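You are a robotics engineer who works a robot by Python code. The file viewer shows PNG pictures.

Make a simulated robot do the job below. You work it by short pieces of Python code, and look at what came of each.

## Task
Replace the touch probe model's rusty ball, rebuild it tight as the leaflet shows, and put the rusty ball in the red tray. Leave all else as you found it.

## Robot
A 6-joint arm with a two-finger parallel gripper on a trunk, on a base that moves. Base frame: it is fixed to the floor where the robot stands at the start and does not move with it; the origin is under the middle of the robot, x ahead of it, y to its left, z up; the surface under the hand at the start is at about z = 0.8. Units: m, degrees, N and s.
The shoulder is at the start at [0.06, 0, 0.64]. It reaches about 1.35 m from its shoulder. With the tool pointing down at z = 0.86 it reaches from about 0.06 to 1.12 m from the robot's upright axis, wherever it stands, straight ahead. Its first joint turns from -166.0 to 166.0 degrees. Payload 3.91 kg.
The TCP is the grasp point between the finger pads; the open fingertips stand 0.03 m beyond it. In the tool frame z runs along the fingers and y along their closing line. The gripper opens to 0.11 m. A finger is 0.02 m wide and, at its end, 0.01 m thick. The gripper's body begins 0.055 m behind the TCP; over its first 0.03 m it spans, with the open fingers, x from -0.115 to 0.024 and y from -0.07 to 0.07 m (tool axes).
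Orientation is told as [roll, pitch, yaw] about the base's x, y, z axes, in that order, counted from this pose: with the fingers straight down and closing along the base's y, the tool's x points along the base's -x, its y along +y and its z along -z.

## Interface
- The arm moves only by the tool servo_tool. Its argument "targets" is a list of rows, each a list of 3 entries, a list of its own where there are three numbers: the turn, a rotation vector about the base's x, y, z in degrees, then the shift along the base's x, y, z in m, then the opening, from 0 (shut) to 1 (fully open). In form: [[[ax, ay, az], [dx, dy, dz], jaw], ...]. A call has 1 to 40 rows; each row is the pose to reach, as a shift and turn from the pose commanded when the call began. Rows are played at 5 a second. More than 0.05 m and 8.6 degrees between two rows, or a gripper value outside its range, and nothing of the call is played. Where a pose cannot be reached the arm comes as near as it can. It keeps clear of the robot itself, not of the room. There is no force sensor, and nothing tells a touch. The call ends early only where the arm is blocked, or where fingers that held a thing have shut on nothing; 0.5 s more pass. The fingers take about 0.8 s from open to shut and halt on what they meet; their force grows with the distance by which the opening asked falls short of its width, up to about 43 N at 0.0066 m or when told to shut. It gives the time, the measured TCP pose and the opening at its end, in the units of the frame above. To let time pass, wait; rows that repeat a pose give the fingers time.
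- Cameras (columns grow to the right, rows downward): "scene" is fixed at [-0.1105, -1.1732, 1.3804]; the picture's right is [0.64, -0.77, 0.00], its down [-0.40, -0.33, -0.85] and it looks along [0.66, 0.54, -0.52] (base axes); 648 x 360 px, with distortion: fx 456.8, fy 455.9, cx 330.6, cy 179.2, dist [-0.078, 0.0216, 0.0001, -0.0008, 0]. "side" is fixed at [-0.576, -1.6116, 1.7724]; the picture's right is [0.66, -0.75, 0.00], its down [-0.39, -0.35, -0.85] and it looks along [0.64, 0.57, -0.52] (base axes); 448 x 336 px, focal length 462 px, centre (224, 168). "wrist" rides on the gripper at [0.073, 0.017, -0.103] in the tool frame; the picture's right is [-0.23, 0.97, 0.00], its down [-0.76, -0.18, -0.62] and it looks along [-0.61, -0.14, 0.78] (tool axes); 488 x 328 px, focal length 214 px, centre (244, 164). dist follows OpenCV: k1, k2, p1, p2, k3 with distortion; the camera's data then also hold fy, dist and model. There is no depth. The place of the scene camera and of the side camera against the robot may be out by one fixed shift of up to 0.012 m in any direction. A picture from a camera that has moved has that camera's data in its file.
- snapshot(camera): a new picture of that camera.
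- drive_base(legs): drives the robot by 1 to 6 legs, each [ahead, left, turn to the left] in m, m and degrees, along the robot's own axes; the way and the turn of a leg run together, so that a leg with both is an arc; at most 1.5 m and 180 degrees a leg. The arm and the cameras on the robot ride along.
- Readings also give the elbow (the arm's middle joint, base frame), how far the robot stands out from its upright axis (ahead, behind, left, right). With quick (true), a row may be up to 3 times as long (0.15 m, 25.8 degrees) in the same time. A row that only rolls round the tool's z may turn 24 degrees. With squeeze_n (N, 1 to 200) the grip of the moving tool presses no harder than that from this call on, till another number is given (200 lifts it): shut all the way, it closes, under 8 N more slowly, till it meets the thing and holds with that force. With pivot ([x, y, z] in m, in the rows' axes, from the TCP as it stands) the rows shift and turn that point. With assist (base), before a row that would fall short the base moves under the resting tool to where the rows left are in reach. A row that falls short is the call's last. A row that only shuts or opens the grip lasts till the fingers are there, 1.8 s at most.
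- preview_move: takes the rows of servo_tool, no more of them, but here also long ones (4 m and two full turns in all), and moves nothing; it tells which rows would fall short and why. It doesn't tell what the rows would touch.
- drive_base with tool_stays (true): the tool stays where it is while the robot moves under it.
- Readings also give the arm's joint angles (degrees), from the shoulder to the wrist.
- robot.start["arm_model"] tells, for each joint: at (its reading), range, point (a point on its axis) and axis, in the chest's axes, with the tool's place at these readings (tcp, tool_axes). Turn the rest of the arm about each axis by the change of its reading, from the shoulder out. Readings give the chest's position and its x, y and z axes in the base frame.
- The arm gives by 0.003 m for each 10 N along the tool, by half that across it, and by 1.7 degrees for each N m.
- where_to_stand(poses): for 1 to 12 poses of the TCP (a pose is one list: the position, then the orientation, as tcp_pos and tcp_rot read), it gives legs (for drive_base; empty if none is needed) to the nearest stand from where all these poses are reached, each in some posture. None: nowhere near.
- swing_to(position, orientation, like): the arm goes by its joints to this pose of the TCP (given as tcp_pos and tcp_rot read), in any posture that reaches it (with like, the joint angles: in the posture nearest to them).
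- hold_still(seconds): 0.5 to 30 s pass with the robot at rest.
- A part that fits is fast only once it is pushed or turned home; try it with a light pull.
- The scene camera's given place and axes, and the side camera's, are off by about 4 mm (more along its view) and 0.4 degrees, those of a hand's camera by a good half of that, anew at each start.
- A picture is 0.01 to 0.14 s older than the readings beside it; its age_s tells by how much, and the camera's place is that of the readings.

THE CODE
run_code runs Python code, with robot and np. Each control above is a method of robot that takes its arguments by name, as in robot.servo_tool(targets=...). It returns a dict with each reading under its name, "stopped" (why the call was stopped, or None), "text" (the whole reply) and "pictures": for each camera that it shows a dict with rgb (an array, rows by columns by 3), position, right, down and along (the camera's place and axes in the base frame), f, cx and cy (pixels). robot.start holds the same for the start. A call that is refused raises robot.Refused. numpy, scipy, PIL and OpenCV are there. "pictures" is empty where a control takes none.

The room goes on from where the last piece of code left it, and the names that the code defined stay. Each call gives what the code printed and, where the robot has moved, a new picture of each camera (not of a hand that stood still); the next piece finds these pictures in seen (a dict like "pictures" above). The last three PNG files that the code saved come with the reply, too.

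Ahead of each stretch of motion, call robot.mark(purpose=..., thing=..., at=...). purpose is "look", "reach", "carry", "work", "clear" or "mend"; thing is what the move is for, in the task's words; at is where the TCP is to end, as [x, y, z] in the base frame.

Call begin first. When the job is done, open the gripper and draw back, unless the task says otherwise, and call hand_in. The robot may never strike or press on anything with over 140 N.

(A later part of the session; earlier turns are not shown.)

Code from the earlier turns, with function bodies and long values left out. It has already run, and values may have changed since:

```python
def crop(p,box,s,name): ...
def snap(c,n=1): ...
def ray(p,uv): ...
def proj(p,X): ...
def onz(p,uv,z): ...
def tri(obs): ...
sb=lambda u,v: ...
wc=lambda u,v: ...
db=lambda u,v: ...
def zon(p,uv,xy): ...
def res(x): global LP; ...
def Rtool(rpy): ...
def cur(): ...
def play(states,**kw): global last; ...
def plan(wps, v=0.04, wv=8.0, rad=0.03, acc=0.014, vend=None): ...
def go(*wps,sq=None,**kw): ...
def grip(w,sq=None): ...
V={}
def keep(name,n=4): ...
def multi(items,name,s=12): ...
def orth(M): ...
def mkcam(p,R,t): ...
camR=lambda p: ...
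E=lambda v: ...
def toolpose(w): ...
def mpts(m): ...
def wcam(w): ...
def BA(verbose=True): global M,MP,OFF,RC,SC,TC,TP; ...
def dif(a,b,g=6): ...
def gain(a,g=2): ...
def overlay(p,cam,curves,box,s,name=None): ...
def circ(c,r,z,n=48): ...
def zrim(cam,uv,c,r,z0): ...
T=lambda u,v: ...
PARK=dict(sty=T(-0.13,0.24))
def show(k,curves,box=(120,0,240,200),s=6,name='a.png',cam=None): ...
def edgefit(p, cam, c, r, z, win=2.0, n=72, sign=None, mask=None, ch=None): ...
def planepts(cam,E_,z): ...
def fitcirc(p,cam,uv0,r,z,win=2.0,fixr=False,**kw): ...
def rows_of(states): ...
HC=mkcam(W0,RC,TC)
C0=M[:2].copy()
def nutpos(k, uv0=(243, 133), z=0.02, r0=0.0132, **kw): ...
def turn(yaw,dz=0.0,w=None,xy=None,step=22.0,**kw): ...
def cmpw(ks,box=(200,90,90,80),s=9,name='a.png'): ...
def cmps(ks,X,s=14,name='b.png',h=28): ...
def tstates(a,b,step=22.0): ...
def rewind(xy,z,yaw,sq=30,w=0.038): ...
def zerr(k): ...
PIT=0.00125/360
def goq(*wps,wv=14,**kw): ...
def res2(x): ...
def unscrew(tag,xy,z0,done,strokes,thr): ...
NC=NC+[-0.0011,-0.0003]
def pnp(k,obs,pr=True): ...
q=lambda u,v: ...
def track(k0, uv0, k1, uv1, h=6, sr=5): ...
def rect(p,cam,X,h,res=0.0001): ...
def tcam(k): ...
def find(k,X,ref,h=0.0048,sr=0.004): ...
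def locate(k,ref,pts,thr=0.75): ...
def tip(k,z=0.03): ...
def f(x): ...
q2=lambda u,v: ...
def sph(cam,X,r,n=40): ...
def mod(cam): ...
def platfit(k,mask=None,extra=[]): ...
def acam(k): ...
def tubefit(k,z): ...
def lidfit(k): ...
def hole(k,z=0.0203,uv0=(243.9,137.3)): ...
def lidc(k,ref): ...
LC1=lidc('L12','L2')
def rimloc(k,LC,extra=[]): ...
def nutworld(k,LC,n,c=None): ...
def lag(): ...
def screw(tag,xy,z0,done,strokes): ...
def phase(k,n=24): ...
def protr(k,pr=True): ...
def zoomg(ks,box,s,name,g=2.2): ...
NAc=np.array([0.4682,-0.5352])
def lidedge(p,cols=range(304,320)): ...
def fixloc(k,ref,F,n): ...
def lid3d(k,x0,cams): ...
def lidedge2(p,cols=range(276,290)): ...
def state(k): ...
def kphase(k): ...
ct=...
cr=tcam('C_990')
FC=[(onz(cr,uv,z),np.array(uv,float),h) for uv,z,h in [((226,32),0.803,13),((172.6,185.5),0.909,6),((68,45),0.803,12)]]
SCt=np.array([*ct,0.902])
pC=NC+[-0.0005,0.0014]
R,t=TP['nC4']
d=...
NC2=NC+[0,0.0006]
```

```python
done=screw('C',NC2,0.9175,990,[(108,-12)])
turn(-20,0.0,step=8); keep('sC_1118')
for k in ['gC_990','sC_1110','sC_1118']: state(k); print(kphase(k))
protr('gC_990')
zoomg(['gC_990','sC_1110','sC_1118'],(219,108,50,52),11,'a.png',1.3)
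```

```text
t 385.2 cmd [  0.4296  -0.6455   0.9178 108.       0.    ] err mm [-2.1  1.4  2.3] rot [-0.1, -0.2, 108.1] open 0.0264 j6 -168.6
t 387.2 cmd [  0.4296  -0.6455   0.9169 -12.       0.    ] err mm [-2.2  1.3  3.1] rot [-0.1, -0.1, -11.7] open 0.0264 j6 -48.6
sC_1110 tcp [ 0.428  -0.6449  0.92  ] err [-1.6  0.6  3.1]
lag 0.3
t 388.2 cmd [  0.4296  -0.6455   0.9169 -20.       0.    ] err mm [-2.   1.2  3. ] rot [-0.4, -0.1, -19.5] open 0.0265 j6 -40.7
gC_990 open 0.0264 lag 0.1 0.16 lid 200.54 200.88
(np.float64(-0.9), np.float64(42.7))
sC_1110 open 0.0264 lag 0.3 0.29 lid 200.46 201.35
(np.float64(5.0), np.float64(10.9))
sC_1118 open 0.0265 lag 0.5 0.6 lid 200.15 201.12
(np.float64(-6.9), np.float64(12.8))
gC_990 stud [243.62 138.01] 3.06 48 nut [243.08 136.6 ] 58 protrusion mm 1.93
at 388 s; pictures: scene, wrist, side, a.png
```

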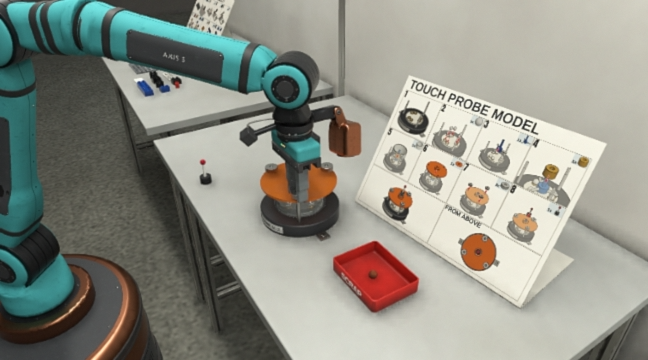

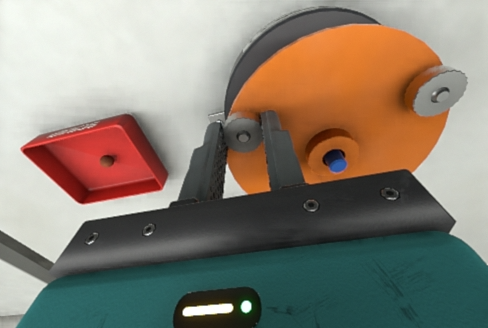

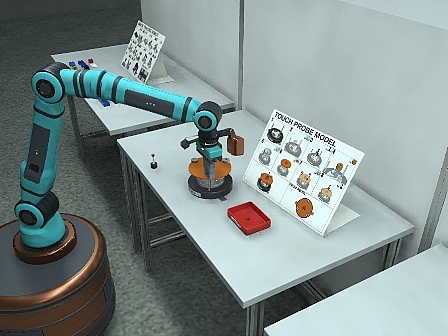

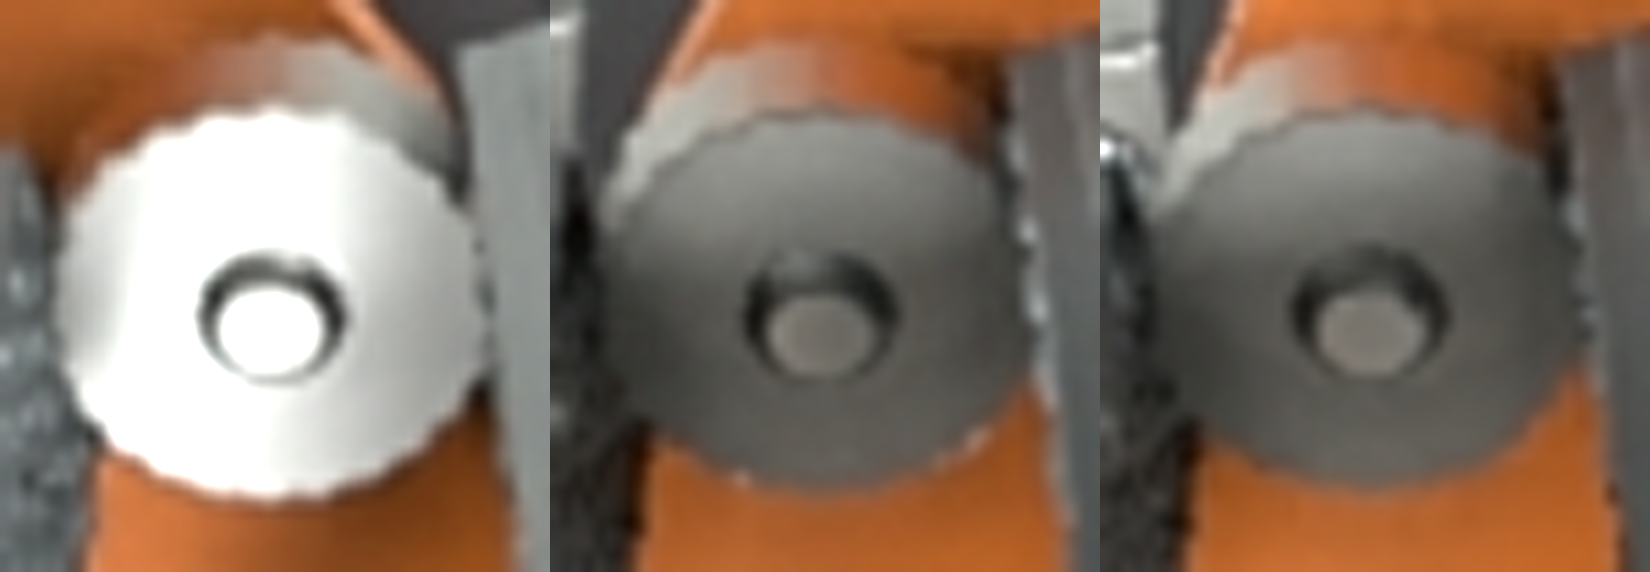

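```python
turn(-30,0.0,step=8); keep('sC_1128')
for k in ['sC_1110','sC_1118','sC_1128']: state(k); print(kphase(k))
zoomg(['sC_1110','sC_1118','sC_1128'],(219,108,50,52),11,'a.png',1.5)
```

```text
t 389.5 cmd [  0.4296  -0.6455   0.9169 -30.       0.    ] err mm [-2.5  0.6  2.2] rot [-0.2, -0.1, -29.6] open 0.0265 j6 -30.7
sC_1110 open 0.0264 lag 0.3 0.29 lid 200.46 201.35
(np.float64(5.0), np.float64(10.9))
sC_1118 open 0.0265 lag 0.5 0.6 lid 200.15 201.12
(np.float64(-6.9), np.float64(12.8))
sC_1128 open 0.0265 lag 0.4 0.43 lid 200.39 201.01
(np.float64(0.9), np.float64(13.3))
at 390 s; pictures: scene, wrist, side, a.png
```

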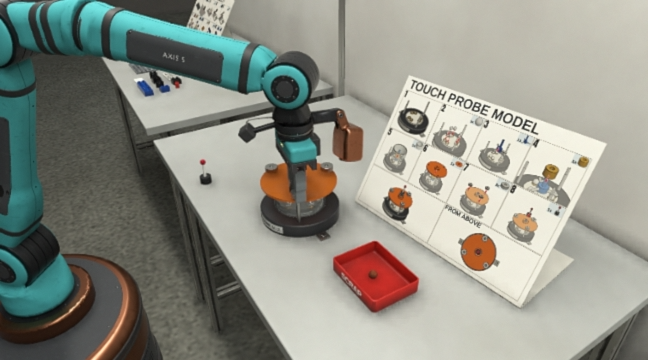

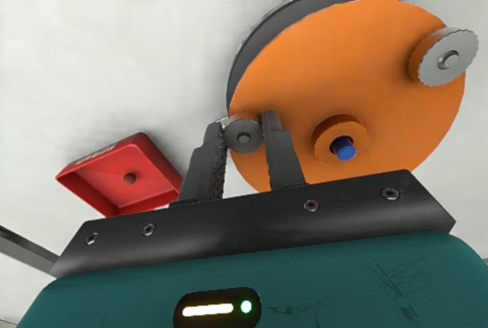

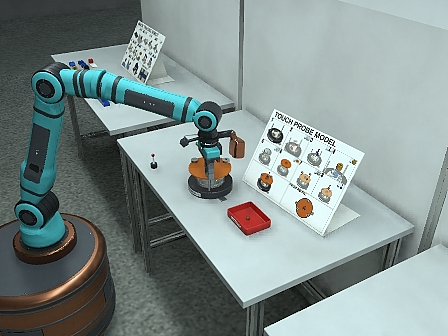

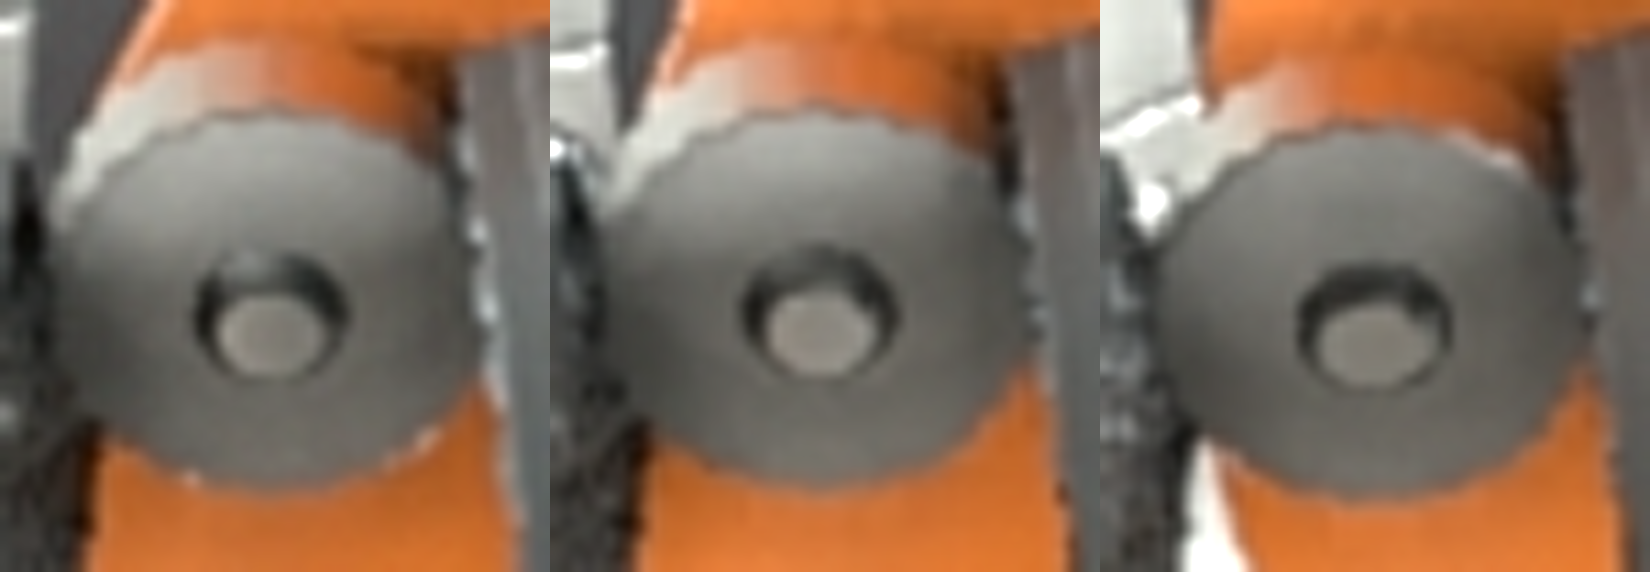

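```python
robot.mark(purpose='reach',thing='first thumb nut',at=[*NAc,0.9178])
grip(0.042)
go([*NC2,0.948,-30,0.042],[*NAc,0.948,-21,0.042],[*NAc,0.9178,-20,0.042],vend=0.006,rad=0.012)
keep('fA0',2); c,r,uv,n,e=fitcirc(V['fA0']['w'],HC,(244,137),0.0133,0.0203,win=3,sign=-1,ch=(0,0,1),n=180,fixr=True); print(c,uv,n); zerr('fA0')
if np.linalg.norm(c)<0.0025:
    robot.mark(purpose='work',thing='first thumb nut',at=[*NAc,0.9175])
    grip(0,sq=30); keep('fA1')
    turn(-38,-0.0003,step=10); keep('fA2')
    turn(-46,0,step=8); keep('fA3')
    for k in ['fA0','fA1','fA2','fA3']: state(k); print(kphase(k))
    zoomg(['fA1','fA2','fA3'],(219,108,50,52),11,'a.png',1.5)
```

```text
t 390.1 cmd [  0.4296  -0.6455   0.9169 -30.       0.042 ] err mm [-1.6  2.2  2.5] rot [-0.2, 0.0, -30.1] open 0.0419 j6 -30.1
t 392.4 cmd [  0.4682  -0.5352   0.9178 -20.       0.042 ] err mm [-1.4  2.   2.5] rot [-0.2, 0.2, -19.9] open 0.0419 j6 -32.8
[0.0012 0.0008] [244.3442 134.7322] 146
fA0 tcp [ 0.4666 -0.5339  0.9204] err [-1.6  1.3  2.6]
t 393.8 cmd [  0.4682  -0.5352   0.9178 -20.       0.    ] err mm [-0.8  1.4  3.4] rot [-0.1, -0.1, -19.9] open 0.0263 j6 -32.9
t 395.0 cmd [  0.4682  -0.5352   0.9175 -38.       0.    ] err mm [-1.1  1.1  3.4] rot [0.2, 0.1, -37.4] open 0.0265 j6 -15.6
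t 395.9 cmd [  0.4682  -0.5352   0.9175 -46.       0.    ] err mm [-2.7  2.5  2.4] rot [0.2, -0.2, -45.5] open 0.0269 j6 -7.4
fA0 open 0.0419 lag 0.1 0.11 lid 200.17 200.83
(np.float64(-0.7), np.float64(9.2))
fA1 open 0.0263 lag 0.1 0.27 lid 200.17 200.83
(np.float64(-3.5), np.float64(10.3))
fA2 open 0.0265 lag 0.6 0.78 lid 200.16 200.85
(np.float64(1.4), np.float64(4.0))
fA3 open 0.0269 lag 0.5 0.55 lid 200.17 200.85
(np.float64(5.7), np.float64(4.1))
at 396 s; pictures: scene, wrist, side, a.png
```

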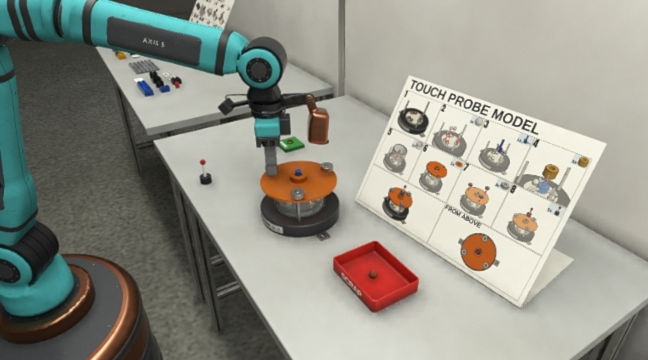

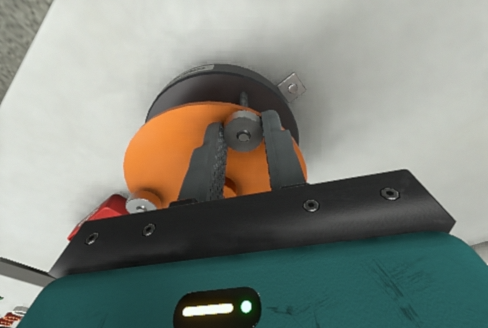

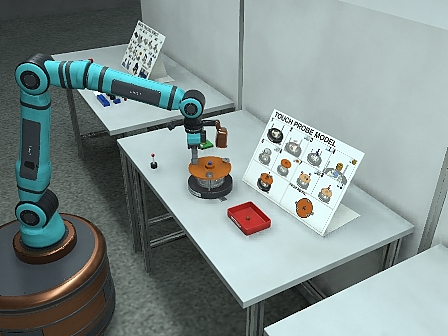

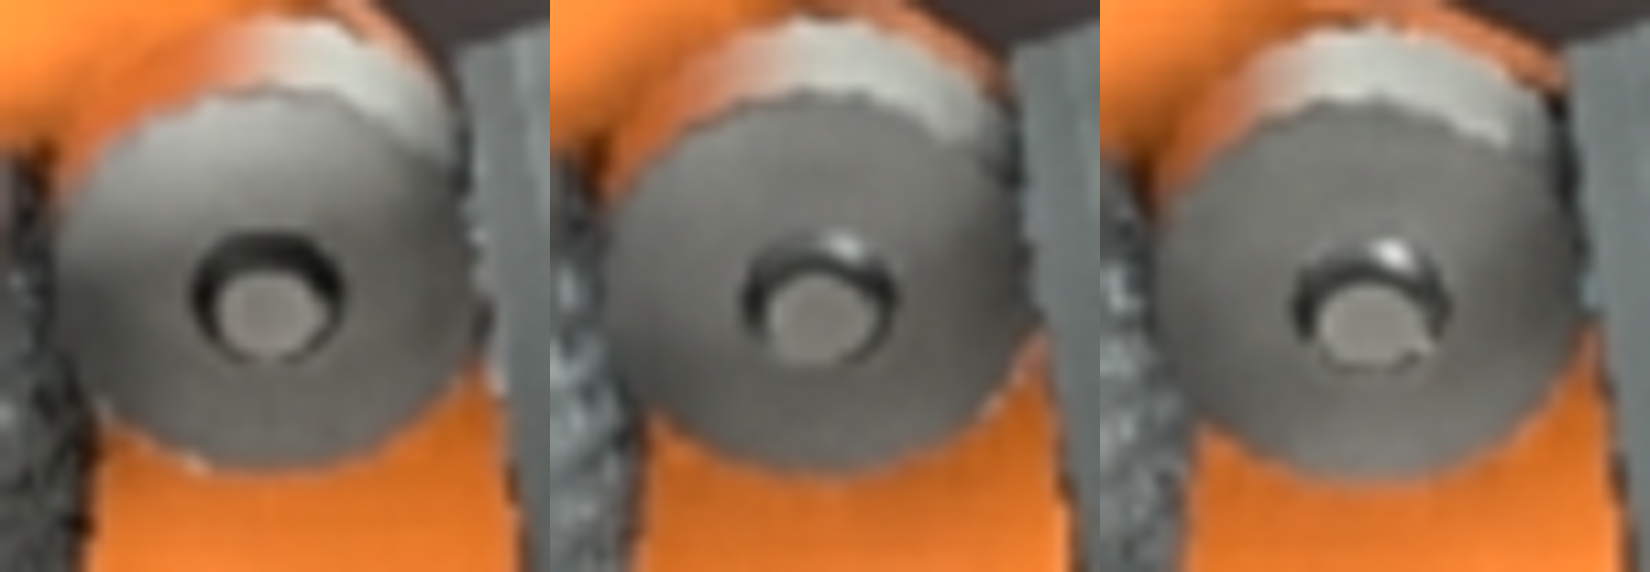

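```python
s_=PARK['sty']
robot.mark(purpose='clear',thing='first thumb nut',at=[*NAc,0.948])
grip(0.046)
robot.mark(purpose='reach',thing='stylus',at=[*s_,0.8297])
go([*NAc,0.95,-45,0.046],[*s_,0.95,-45,0.046],[*s_,0.8297,-45,0.046],vend=0.006,rad=[0.012,0.035])
keep('y1'); zerr('y1')
for k in ['2','3','4','5','6','sty_down','sty_rel']: print(k,V[k]['w']['cmd'],V[k]['w']['open']); zerr(k)
cmpw(['3','sty_down','sty_rel','y1'],(194,85,100,130),4)
```

```text
t 396.6 cmd [  0.4682  -0.5352   0.9175 -46.       0.046 ] err mm [-2.4  1.7  3.4] rot [0.1, -0.1, -45.9] open 0.0458 j6 -6.9
t 399.8 cmd [  0.4334  -0.3314   0.8297 -45.       0.046 ] err mm [-1.6  1.   3.3] rot [-0.1, 0.1, -45.1] open 0.0458 j6 3.4
y1 tcp [ 0.4311 -0.3295  0.8326] err [-2.4  1.9  2.9]
2 [  0.4805  -0.6002   0.932  -45.       0.046 ] 0.0474
2 tcp [ 0.4787 -0.5996  0.933 ] err [-1.8  0.6  1. ]
3 [  0.4806  -0.6013   0.932  -45.       0.    ] 0.027
3 tcp [ 0.4781 -0.5999  0.9338] err [-2.5  1.4  1.8]
4 [  0.4806  -0.6013   0.94   -45.       0.    ] 0.027
4 tcp [ 0.4787 -0.5992  0.9413] err [-1.9  2.1  1.3]
5 [  0.4806  -0.6013   0.954  -45.       0.    ] 0.027
5 tcp [ 0.4789 -0.6004  0.956 ] err [-1.7  0.9  2. ]
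6 [  0.4806  -0.6013   0.97   -45.       0.    ] 0.027
6 tcp [ 0.4793 -0.6003  0.9726] err [-1.3  1.   2.6]
sty_down [  0.4334  -0.3314   0.831  -45.       0.    ] 0.027
sty_down tcp [ 0.4306 -0.3297  0.8344] err [-2.9  1.6  3.4]
sty_rel [  0.4334  -0.3314   0.831  -45.       0.046 ] 0.0459
sty_rel tcp [ 0.4309 -0.3298  0.8339] err [-2.6  1.6  2.9]
at 400 s; pictures: scene, wrist, side, a.png
```

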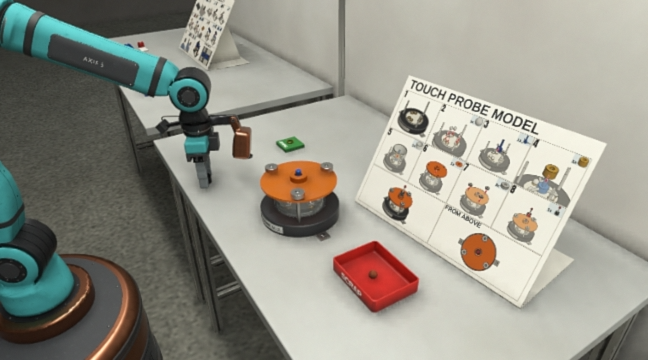

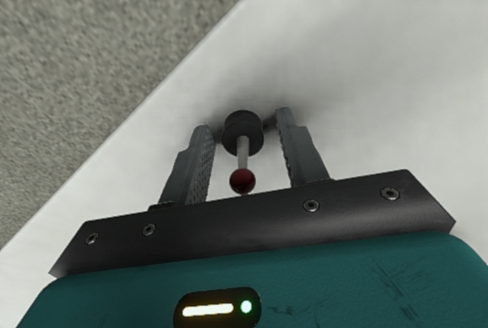

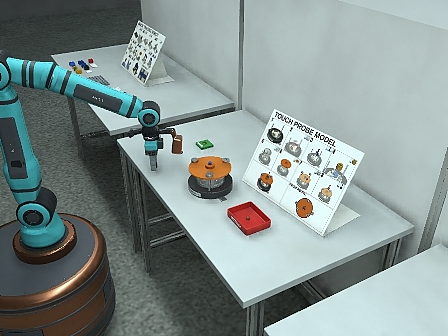

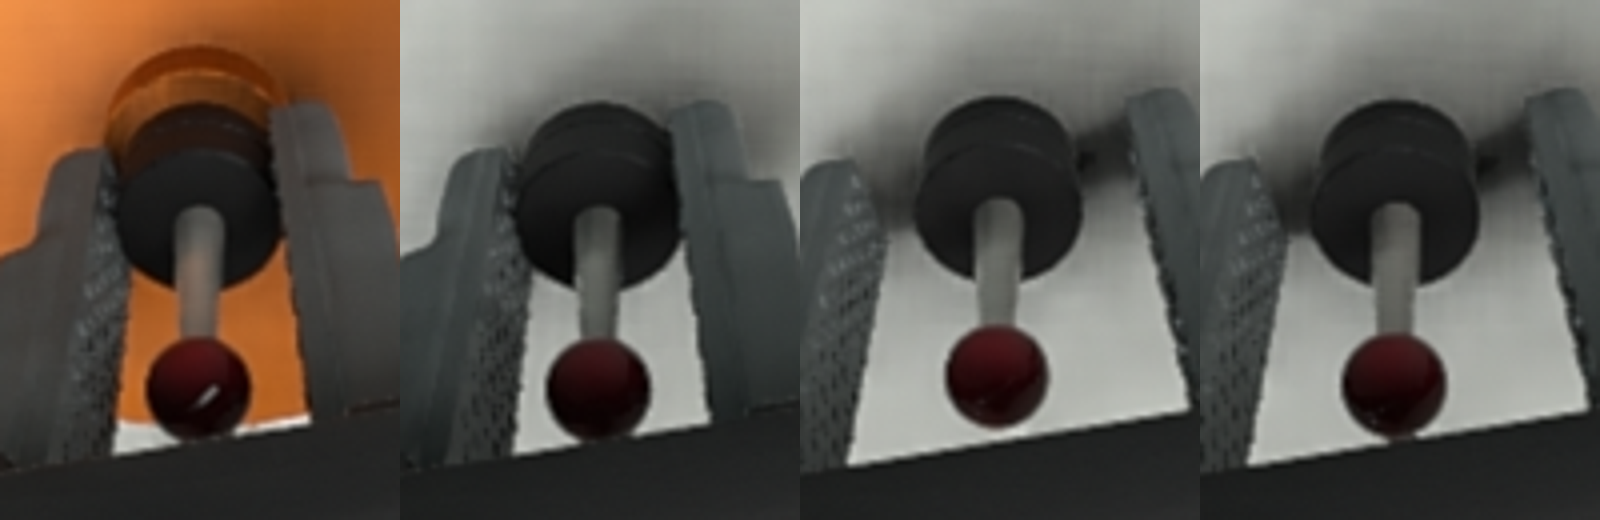

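```python
grip(0,sq=25)
pS=np.array([0.4806,-0.6013])
robot.mark(purpose='carry',thing='stylus',at=[*pS,0.932])
go([*s_,0.962,-45,0],[*pS,0.968,-45,0],[*pS,0.945,-45,0],vend=0.006,rad=[0.05,0.015])
keep('y2'); zerr('y2')
multi([(V[k]['w'],(100,20,300,200)) for k in ['4','y2']],'a.png',3); cmpw(['4','y2'],(194,85,100,130),7,'b.png'); cmps(['4','y2','5'],np.array([*C0,0.91]),10,'c.png')
```

```text
t 401.3 cmd [  0.4334  -0.3314   0.8297 -45.       0.    ] err mm [-2.4  0.8  2.3] rot [-0.1, -0.2, -45.0] open 0.0272 j6 3.3
t 404.8 cmd [  0.4806  -0.6013   0.945  -45.       0.    ] err mm [-2.7  0.3  2.8] rot [0.1, 0.0, -44.9] open 0.0272 j6 -10.3
y2 tcp [ 0.4768 -0.601   0.948 ] err [-3.8  0.3  3. ]
at 405 s; pictures: scene, wrist, side, a.png, b.png, c.png
```

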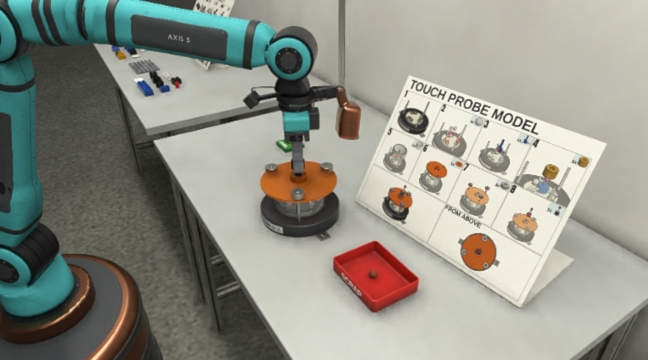

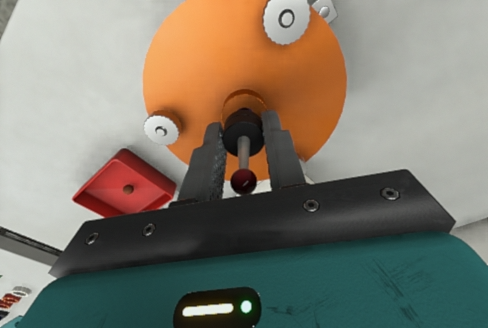

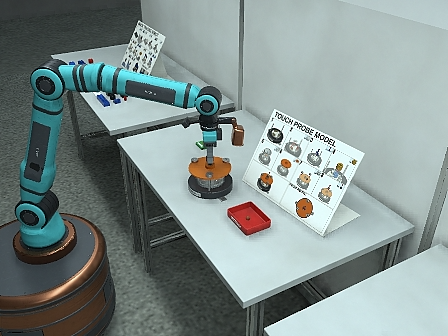

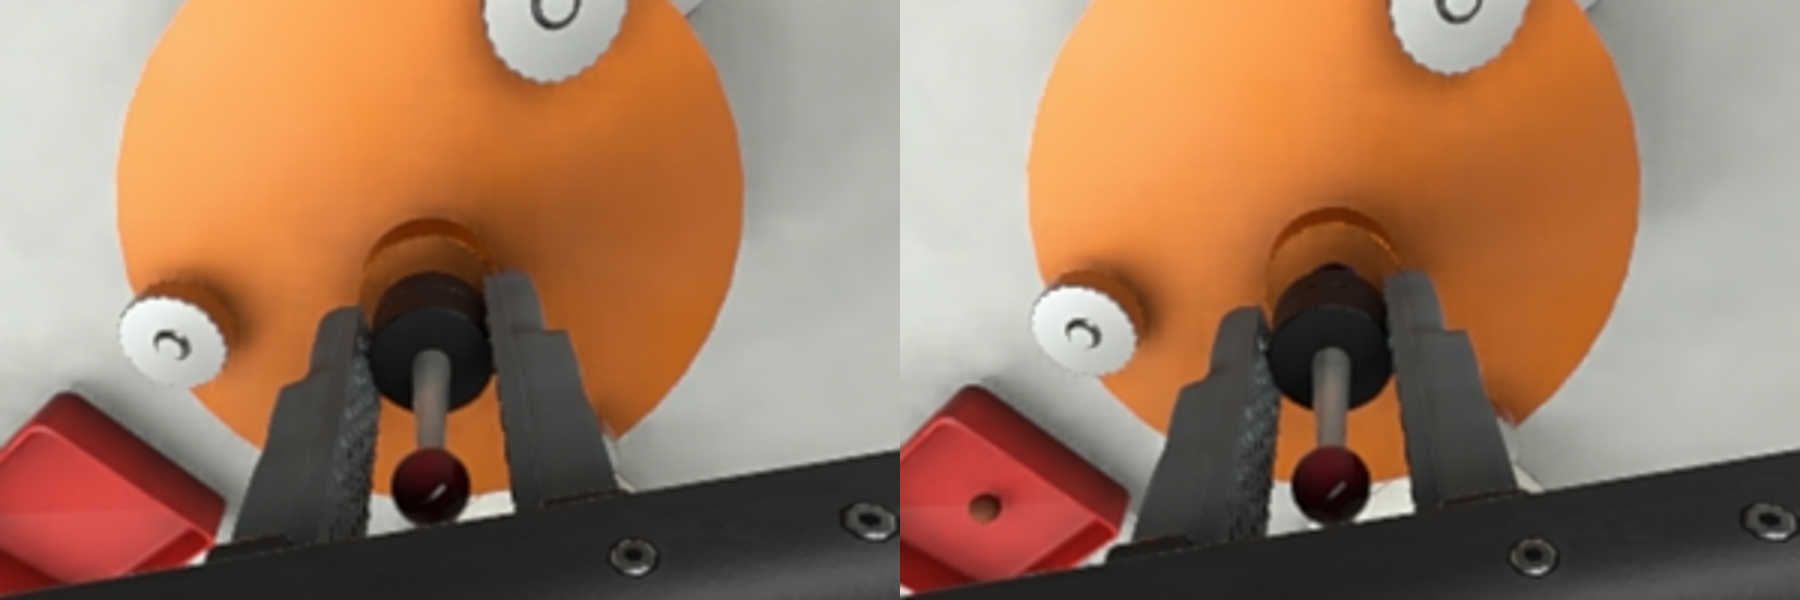

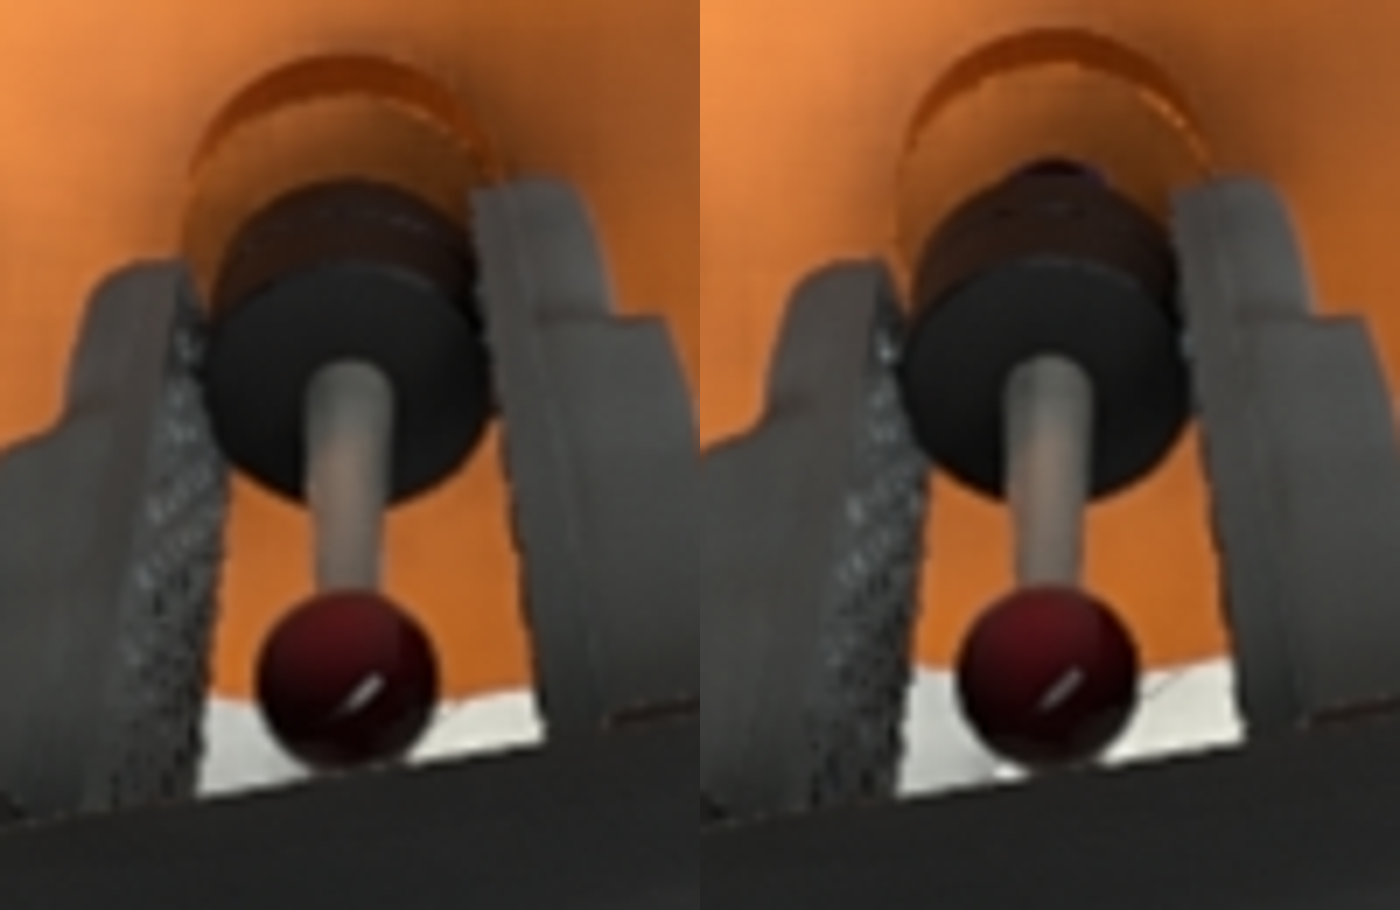

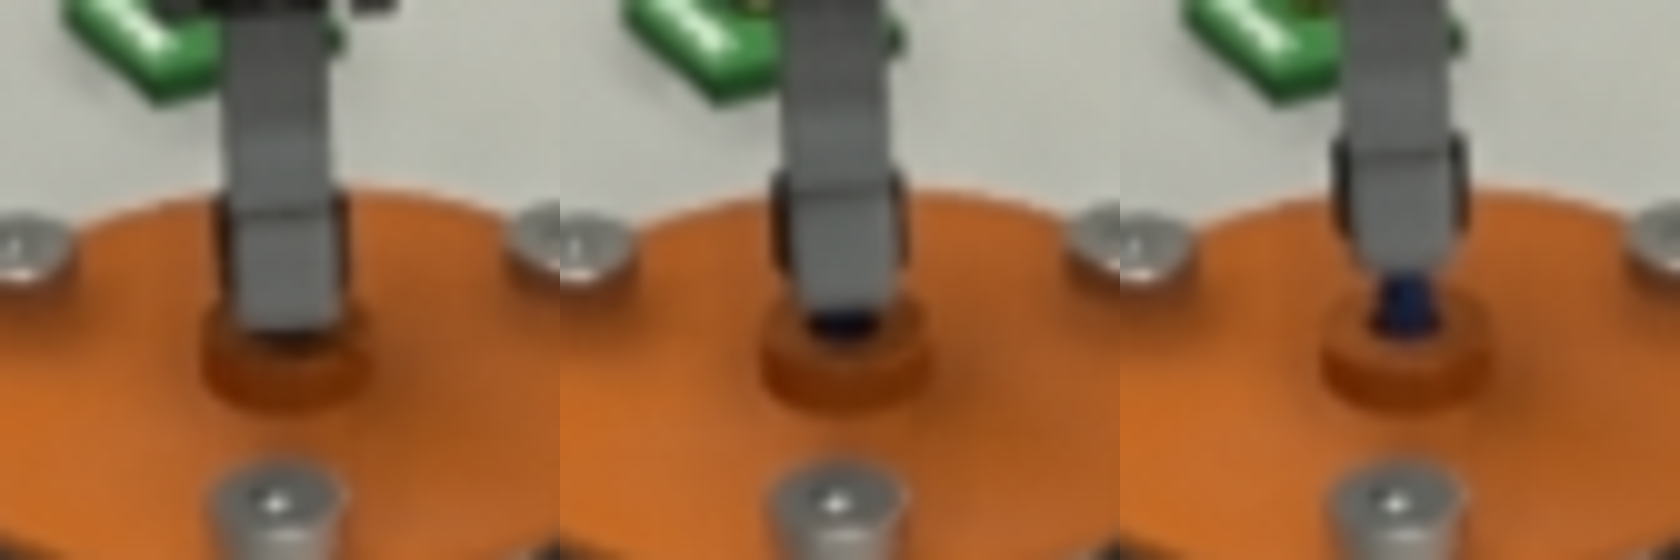

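```python
def studloc(k,XA,XCc,pr=True):
    w=V[k]['w']; cam=acam(k)[0]; obs=[]
    for X in (XA,XCc):
        uv=proj(cam,X)[0]
        ref_uv=proj(tcam('4'),X)[0]; uv,sc=track('4',ref_uv,k,uv,h=9,sr=5)
        c,r,uv2,n,e=fitcirc(w,cam,uv,0.0030,0.902,win=1.4,sign=-1,n=48,fixr=True)
        if pr: print(np.round(uv,2),round(float(sc),2),np.round(uv2,2),n,end=' | ')
        obs.append((X,(uv+uv2)/2))
    print(); rimloc(k,LC1,obs); Rr,tr=TP[k]; pnp(k,obs); print('   with rim',tr+0.03*Rr[:,2]); R,t=TP[k]; return t+0.03*R[:,2]
c4=rimloc('4',LC1)
ca=fitcirc(V['4']['w'],c4,(285.5,22.3),0.003,0.902,win=1.6,sign=-1,n=48); cc_=fitcirc(V['4']['w'],c4,(156.8,135.8),0.003,0.902,win=1.6,sign=-1,n=48); print(ca,cc_)
XA=np.array([*ca[0],0.902]); XC2=np.array([*cc_[0],0.902]); T4=TP['4']
tips={}
for k in ['3','5','y2']: tips[k]=studloc(k,XA,XC2)
print('4 tip',T4[1]+0.03*T4[0][:,2]); print((tips['y2']-tips['3'])*1000)
for k in ['3','y2']: print(track('4',(243.7,182.4),k,(243.7,182.4),h=14,sr=3),track('4',(243.7,138),k,(243.7,138),h=9,sr=3))
```

```text
(array([ 0.4655, -0.5337]), np.float64(0.0030972092635696163), array([285.8698,  20.8235]), 48, np.float64(0.028525943740064126)) (array([ 0.4277, -0.6441]), np.float64(0.0028542143431076004), array([156.604 , 136.1051]), 39, np.float64(0.07233906891008189))
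[288.94  21.68] 0.91 [289.02  21.8 ] 48 | [153.66 141.3 ] 0.98 [153.56 141.7 ] 38 | 
3 tcp [ 0.4784 -0.5993  0.9339] tip [ 0.4782 -0.5993  0.9039] tip-cmd [-2.4  2.   1.9] rpy [ -0.2    0.21 -44.97] res [ 0.04 -0.   -0.02 -0.01]
   with rim [ 0.4782 -0.5992  0.904 ]
[283.98  18.09] 0.85 [283.92  17.98] 48 | [162.86 127.29] 0.97 [162.87 127.13] 44 | 
5 tcp [ 0.478  -0.5995  0.9555] tip [ 0.4779 -0.5995  0.9255] tip-cmd [-2.7  1.8  1.5] rpy [ -0.19   0.17 -44.97] res [-0.04 -0.04  0.03 -0.04]
   with rim [ 0.4779 -0.5995  0.9256]
[287.1   19.09] 0.97 [287.13  19.07] 48 | [160.44 132.31] 0.99 [160.48 132.37] 40 | 
y2 tcp [ 0.4773 -0.6     0.9474] tip [ 0.4773 -0.6     0.9174] tip-cmd [-3.3  1.3  2.4] rpy [  0.09   0.05 -44.92] res [ 0.04  0.03  0.01 -0.09]
   with rim [ 0.4775 -0.5999  0.9176]
4 tip [ 0.4784 -0.5988  0.912 ]
[-0.9082 -0.6744 13.5368]
(array([243.7  , 182.525]), np.float32(0.95854145)) (array([243.7, 138. ]), np.float32(0.9993792))
(array([243.7, 181.9]), np.float32(0.9659283)) (array([243.575, 137.375]), np.float32(0.9968224))
at 405 s; pictures: none, as the robot has not moved
```

```python
pS2=pS+[0.0010,0.0009]
play([[*pS2,z,-45,0] for z in (0.944,0.9425,0.941,0.939,0.937,0.9355)])
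keep('y3'); tips['y3']=studloc('y3',XA,XC2); d=(tips['y3']-tips['3'])*1000; print(d)
print(track('4',(243.7,182.4),'y3',(243.7,182.4),h=14,sr=3))
cmpw(['3','y3'],(194,85,100,130),7,'b.png')
```

```text
t 406.5 cmd [  0.4816  -0.6004   0.9355 -45.       0.    ] err mm [-2.1  1.1  1.8] rot [0.0, 0.0, -44.9] open 0.0272 j6 -10.1
[286.    19.94] 0.96 [286.11  20.06] 48 | [153.68 138.3 ] 0.99 [153.65 138.54] 40 | 
y3 tcp [ 0.4794 -0.5991  0.9377] tip [ 0.4793 -0.5991  0.9077] tip-cmd [-2.3  1.3  2.2] rpy [ -0.01   0.08 -44.92] res [ 0.05  0.04 -0.1  -0.05]
   with rim [ 0.4795 -0.5991  0.9079]
[1.1231 0.1694 3.7677]
(array([243.825, 182.025]), np.float32(0.971756))
at 406 s; pictures: scene, wrist, side, b.png
```

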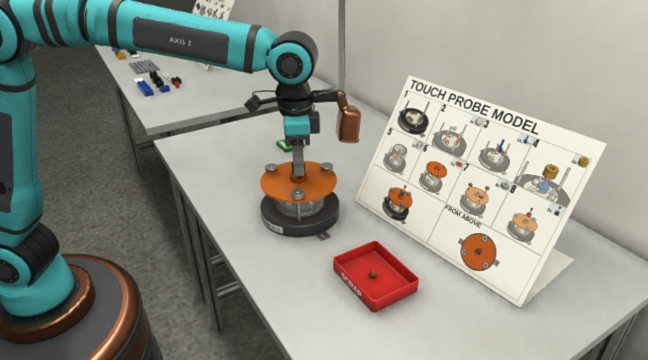

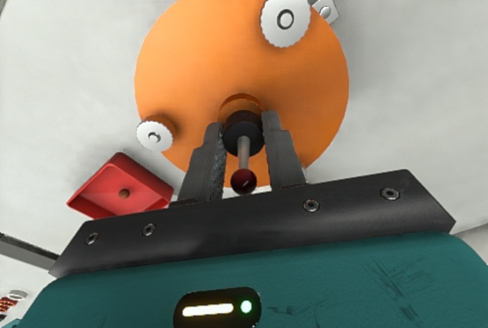

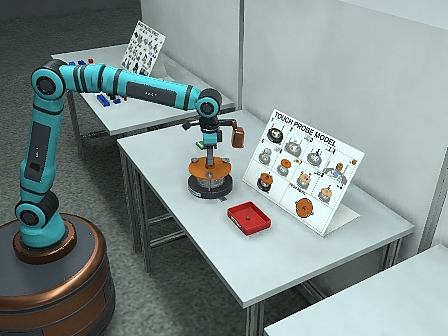

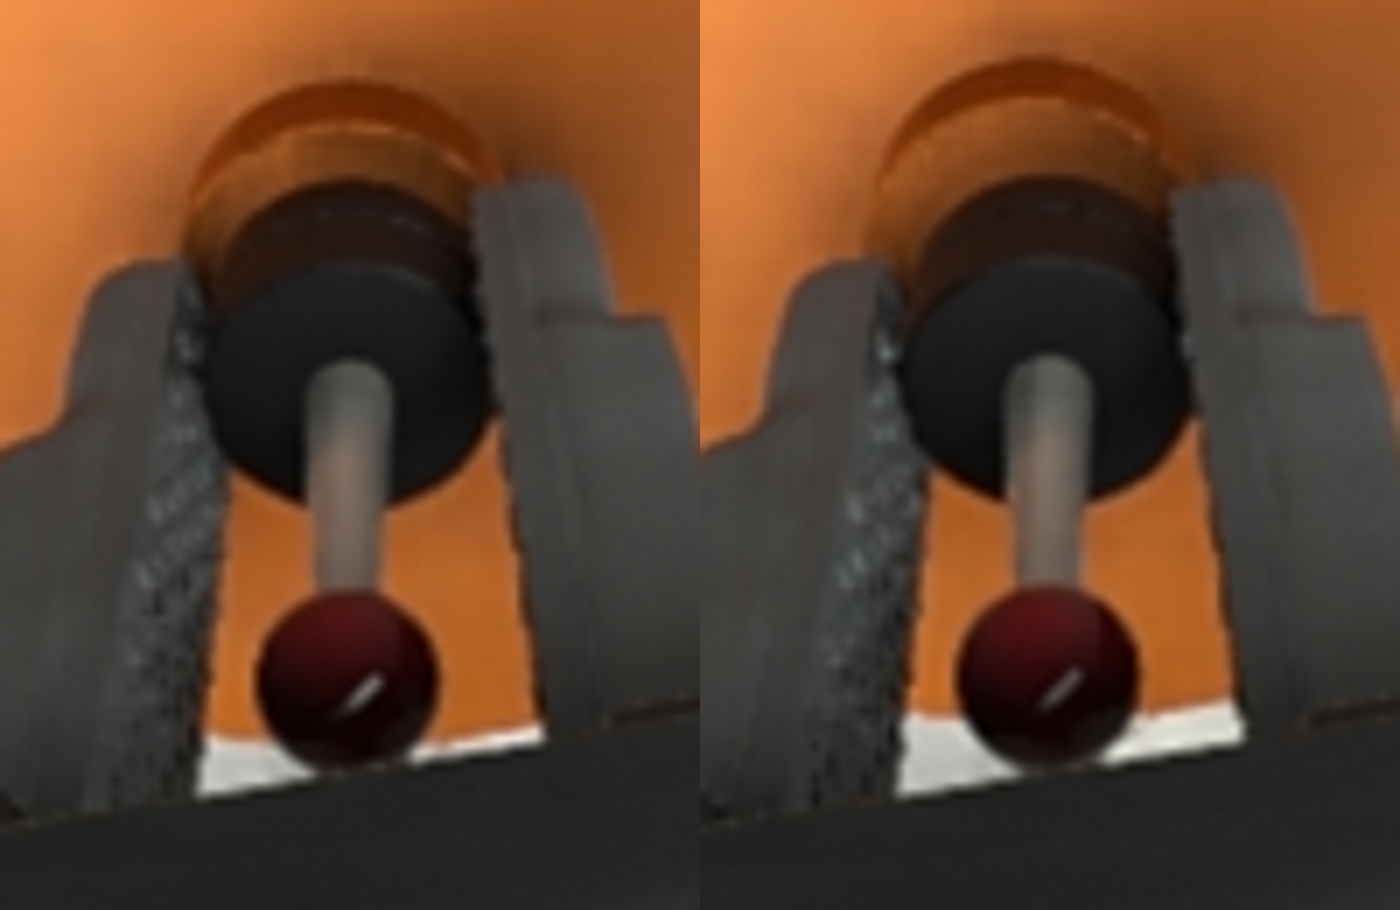

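```python
pS3=pS2+[-0.0006,-0.0001]
robot.mark(purpose='work',thing='stylus',at=[*pS3,0.9283])
play([[*pS3,z,-45,0] for z in (0.9345,0.933,0.9315,0.930,0.929,0.9283)])
keep('y4'); tips['y4']=studloc('y4',XA,XC2); d=(tips['y4']-tips['3'])*1000; print(d)
print(track('4',(243.7,182.4),'y4',(243.7,182.4),h=14,sr=3))
cmpw(['3','y4'],(194,85,100,130),7,'b.png'); cmps(['3','y4'],np.array([*C0,0.91]),14,'c.png')
```

```text
t 407.8 cmd [  0.481   -0.6005   0.9283 -45.       0.    ] err mm [-1.9  0.5  5. ] rot [-0.1, 0.0, -45.0] open 0.0272 j6 -10.1
[288.73  21.53] 0.91 [288.69  21.73] 48 | [153.07 141.49] 0.98 [153.02 141.85] 39 | 
y4 tcp [ 0.4785 -0.5992  0.9336] tip [ 0.4785 -0.5992  0.9036] tip-cmd [-2.5  1.3  5.3] rpy [ -0.12   0.   -44.94] res [ 0.03 -0.01 -0.06 -0.03]
   with rim [ 0.4787 -0.5992  0.9038]
[ 0.2723  0.0551 -0.3097]
(array([243.7 , 182.15]), np.float32(0.93190014))
at 408 s; pictures: scene, wrist, side, b.png, c.png
```

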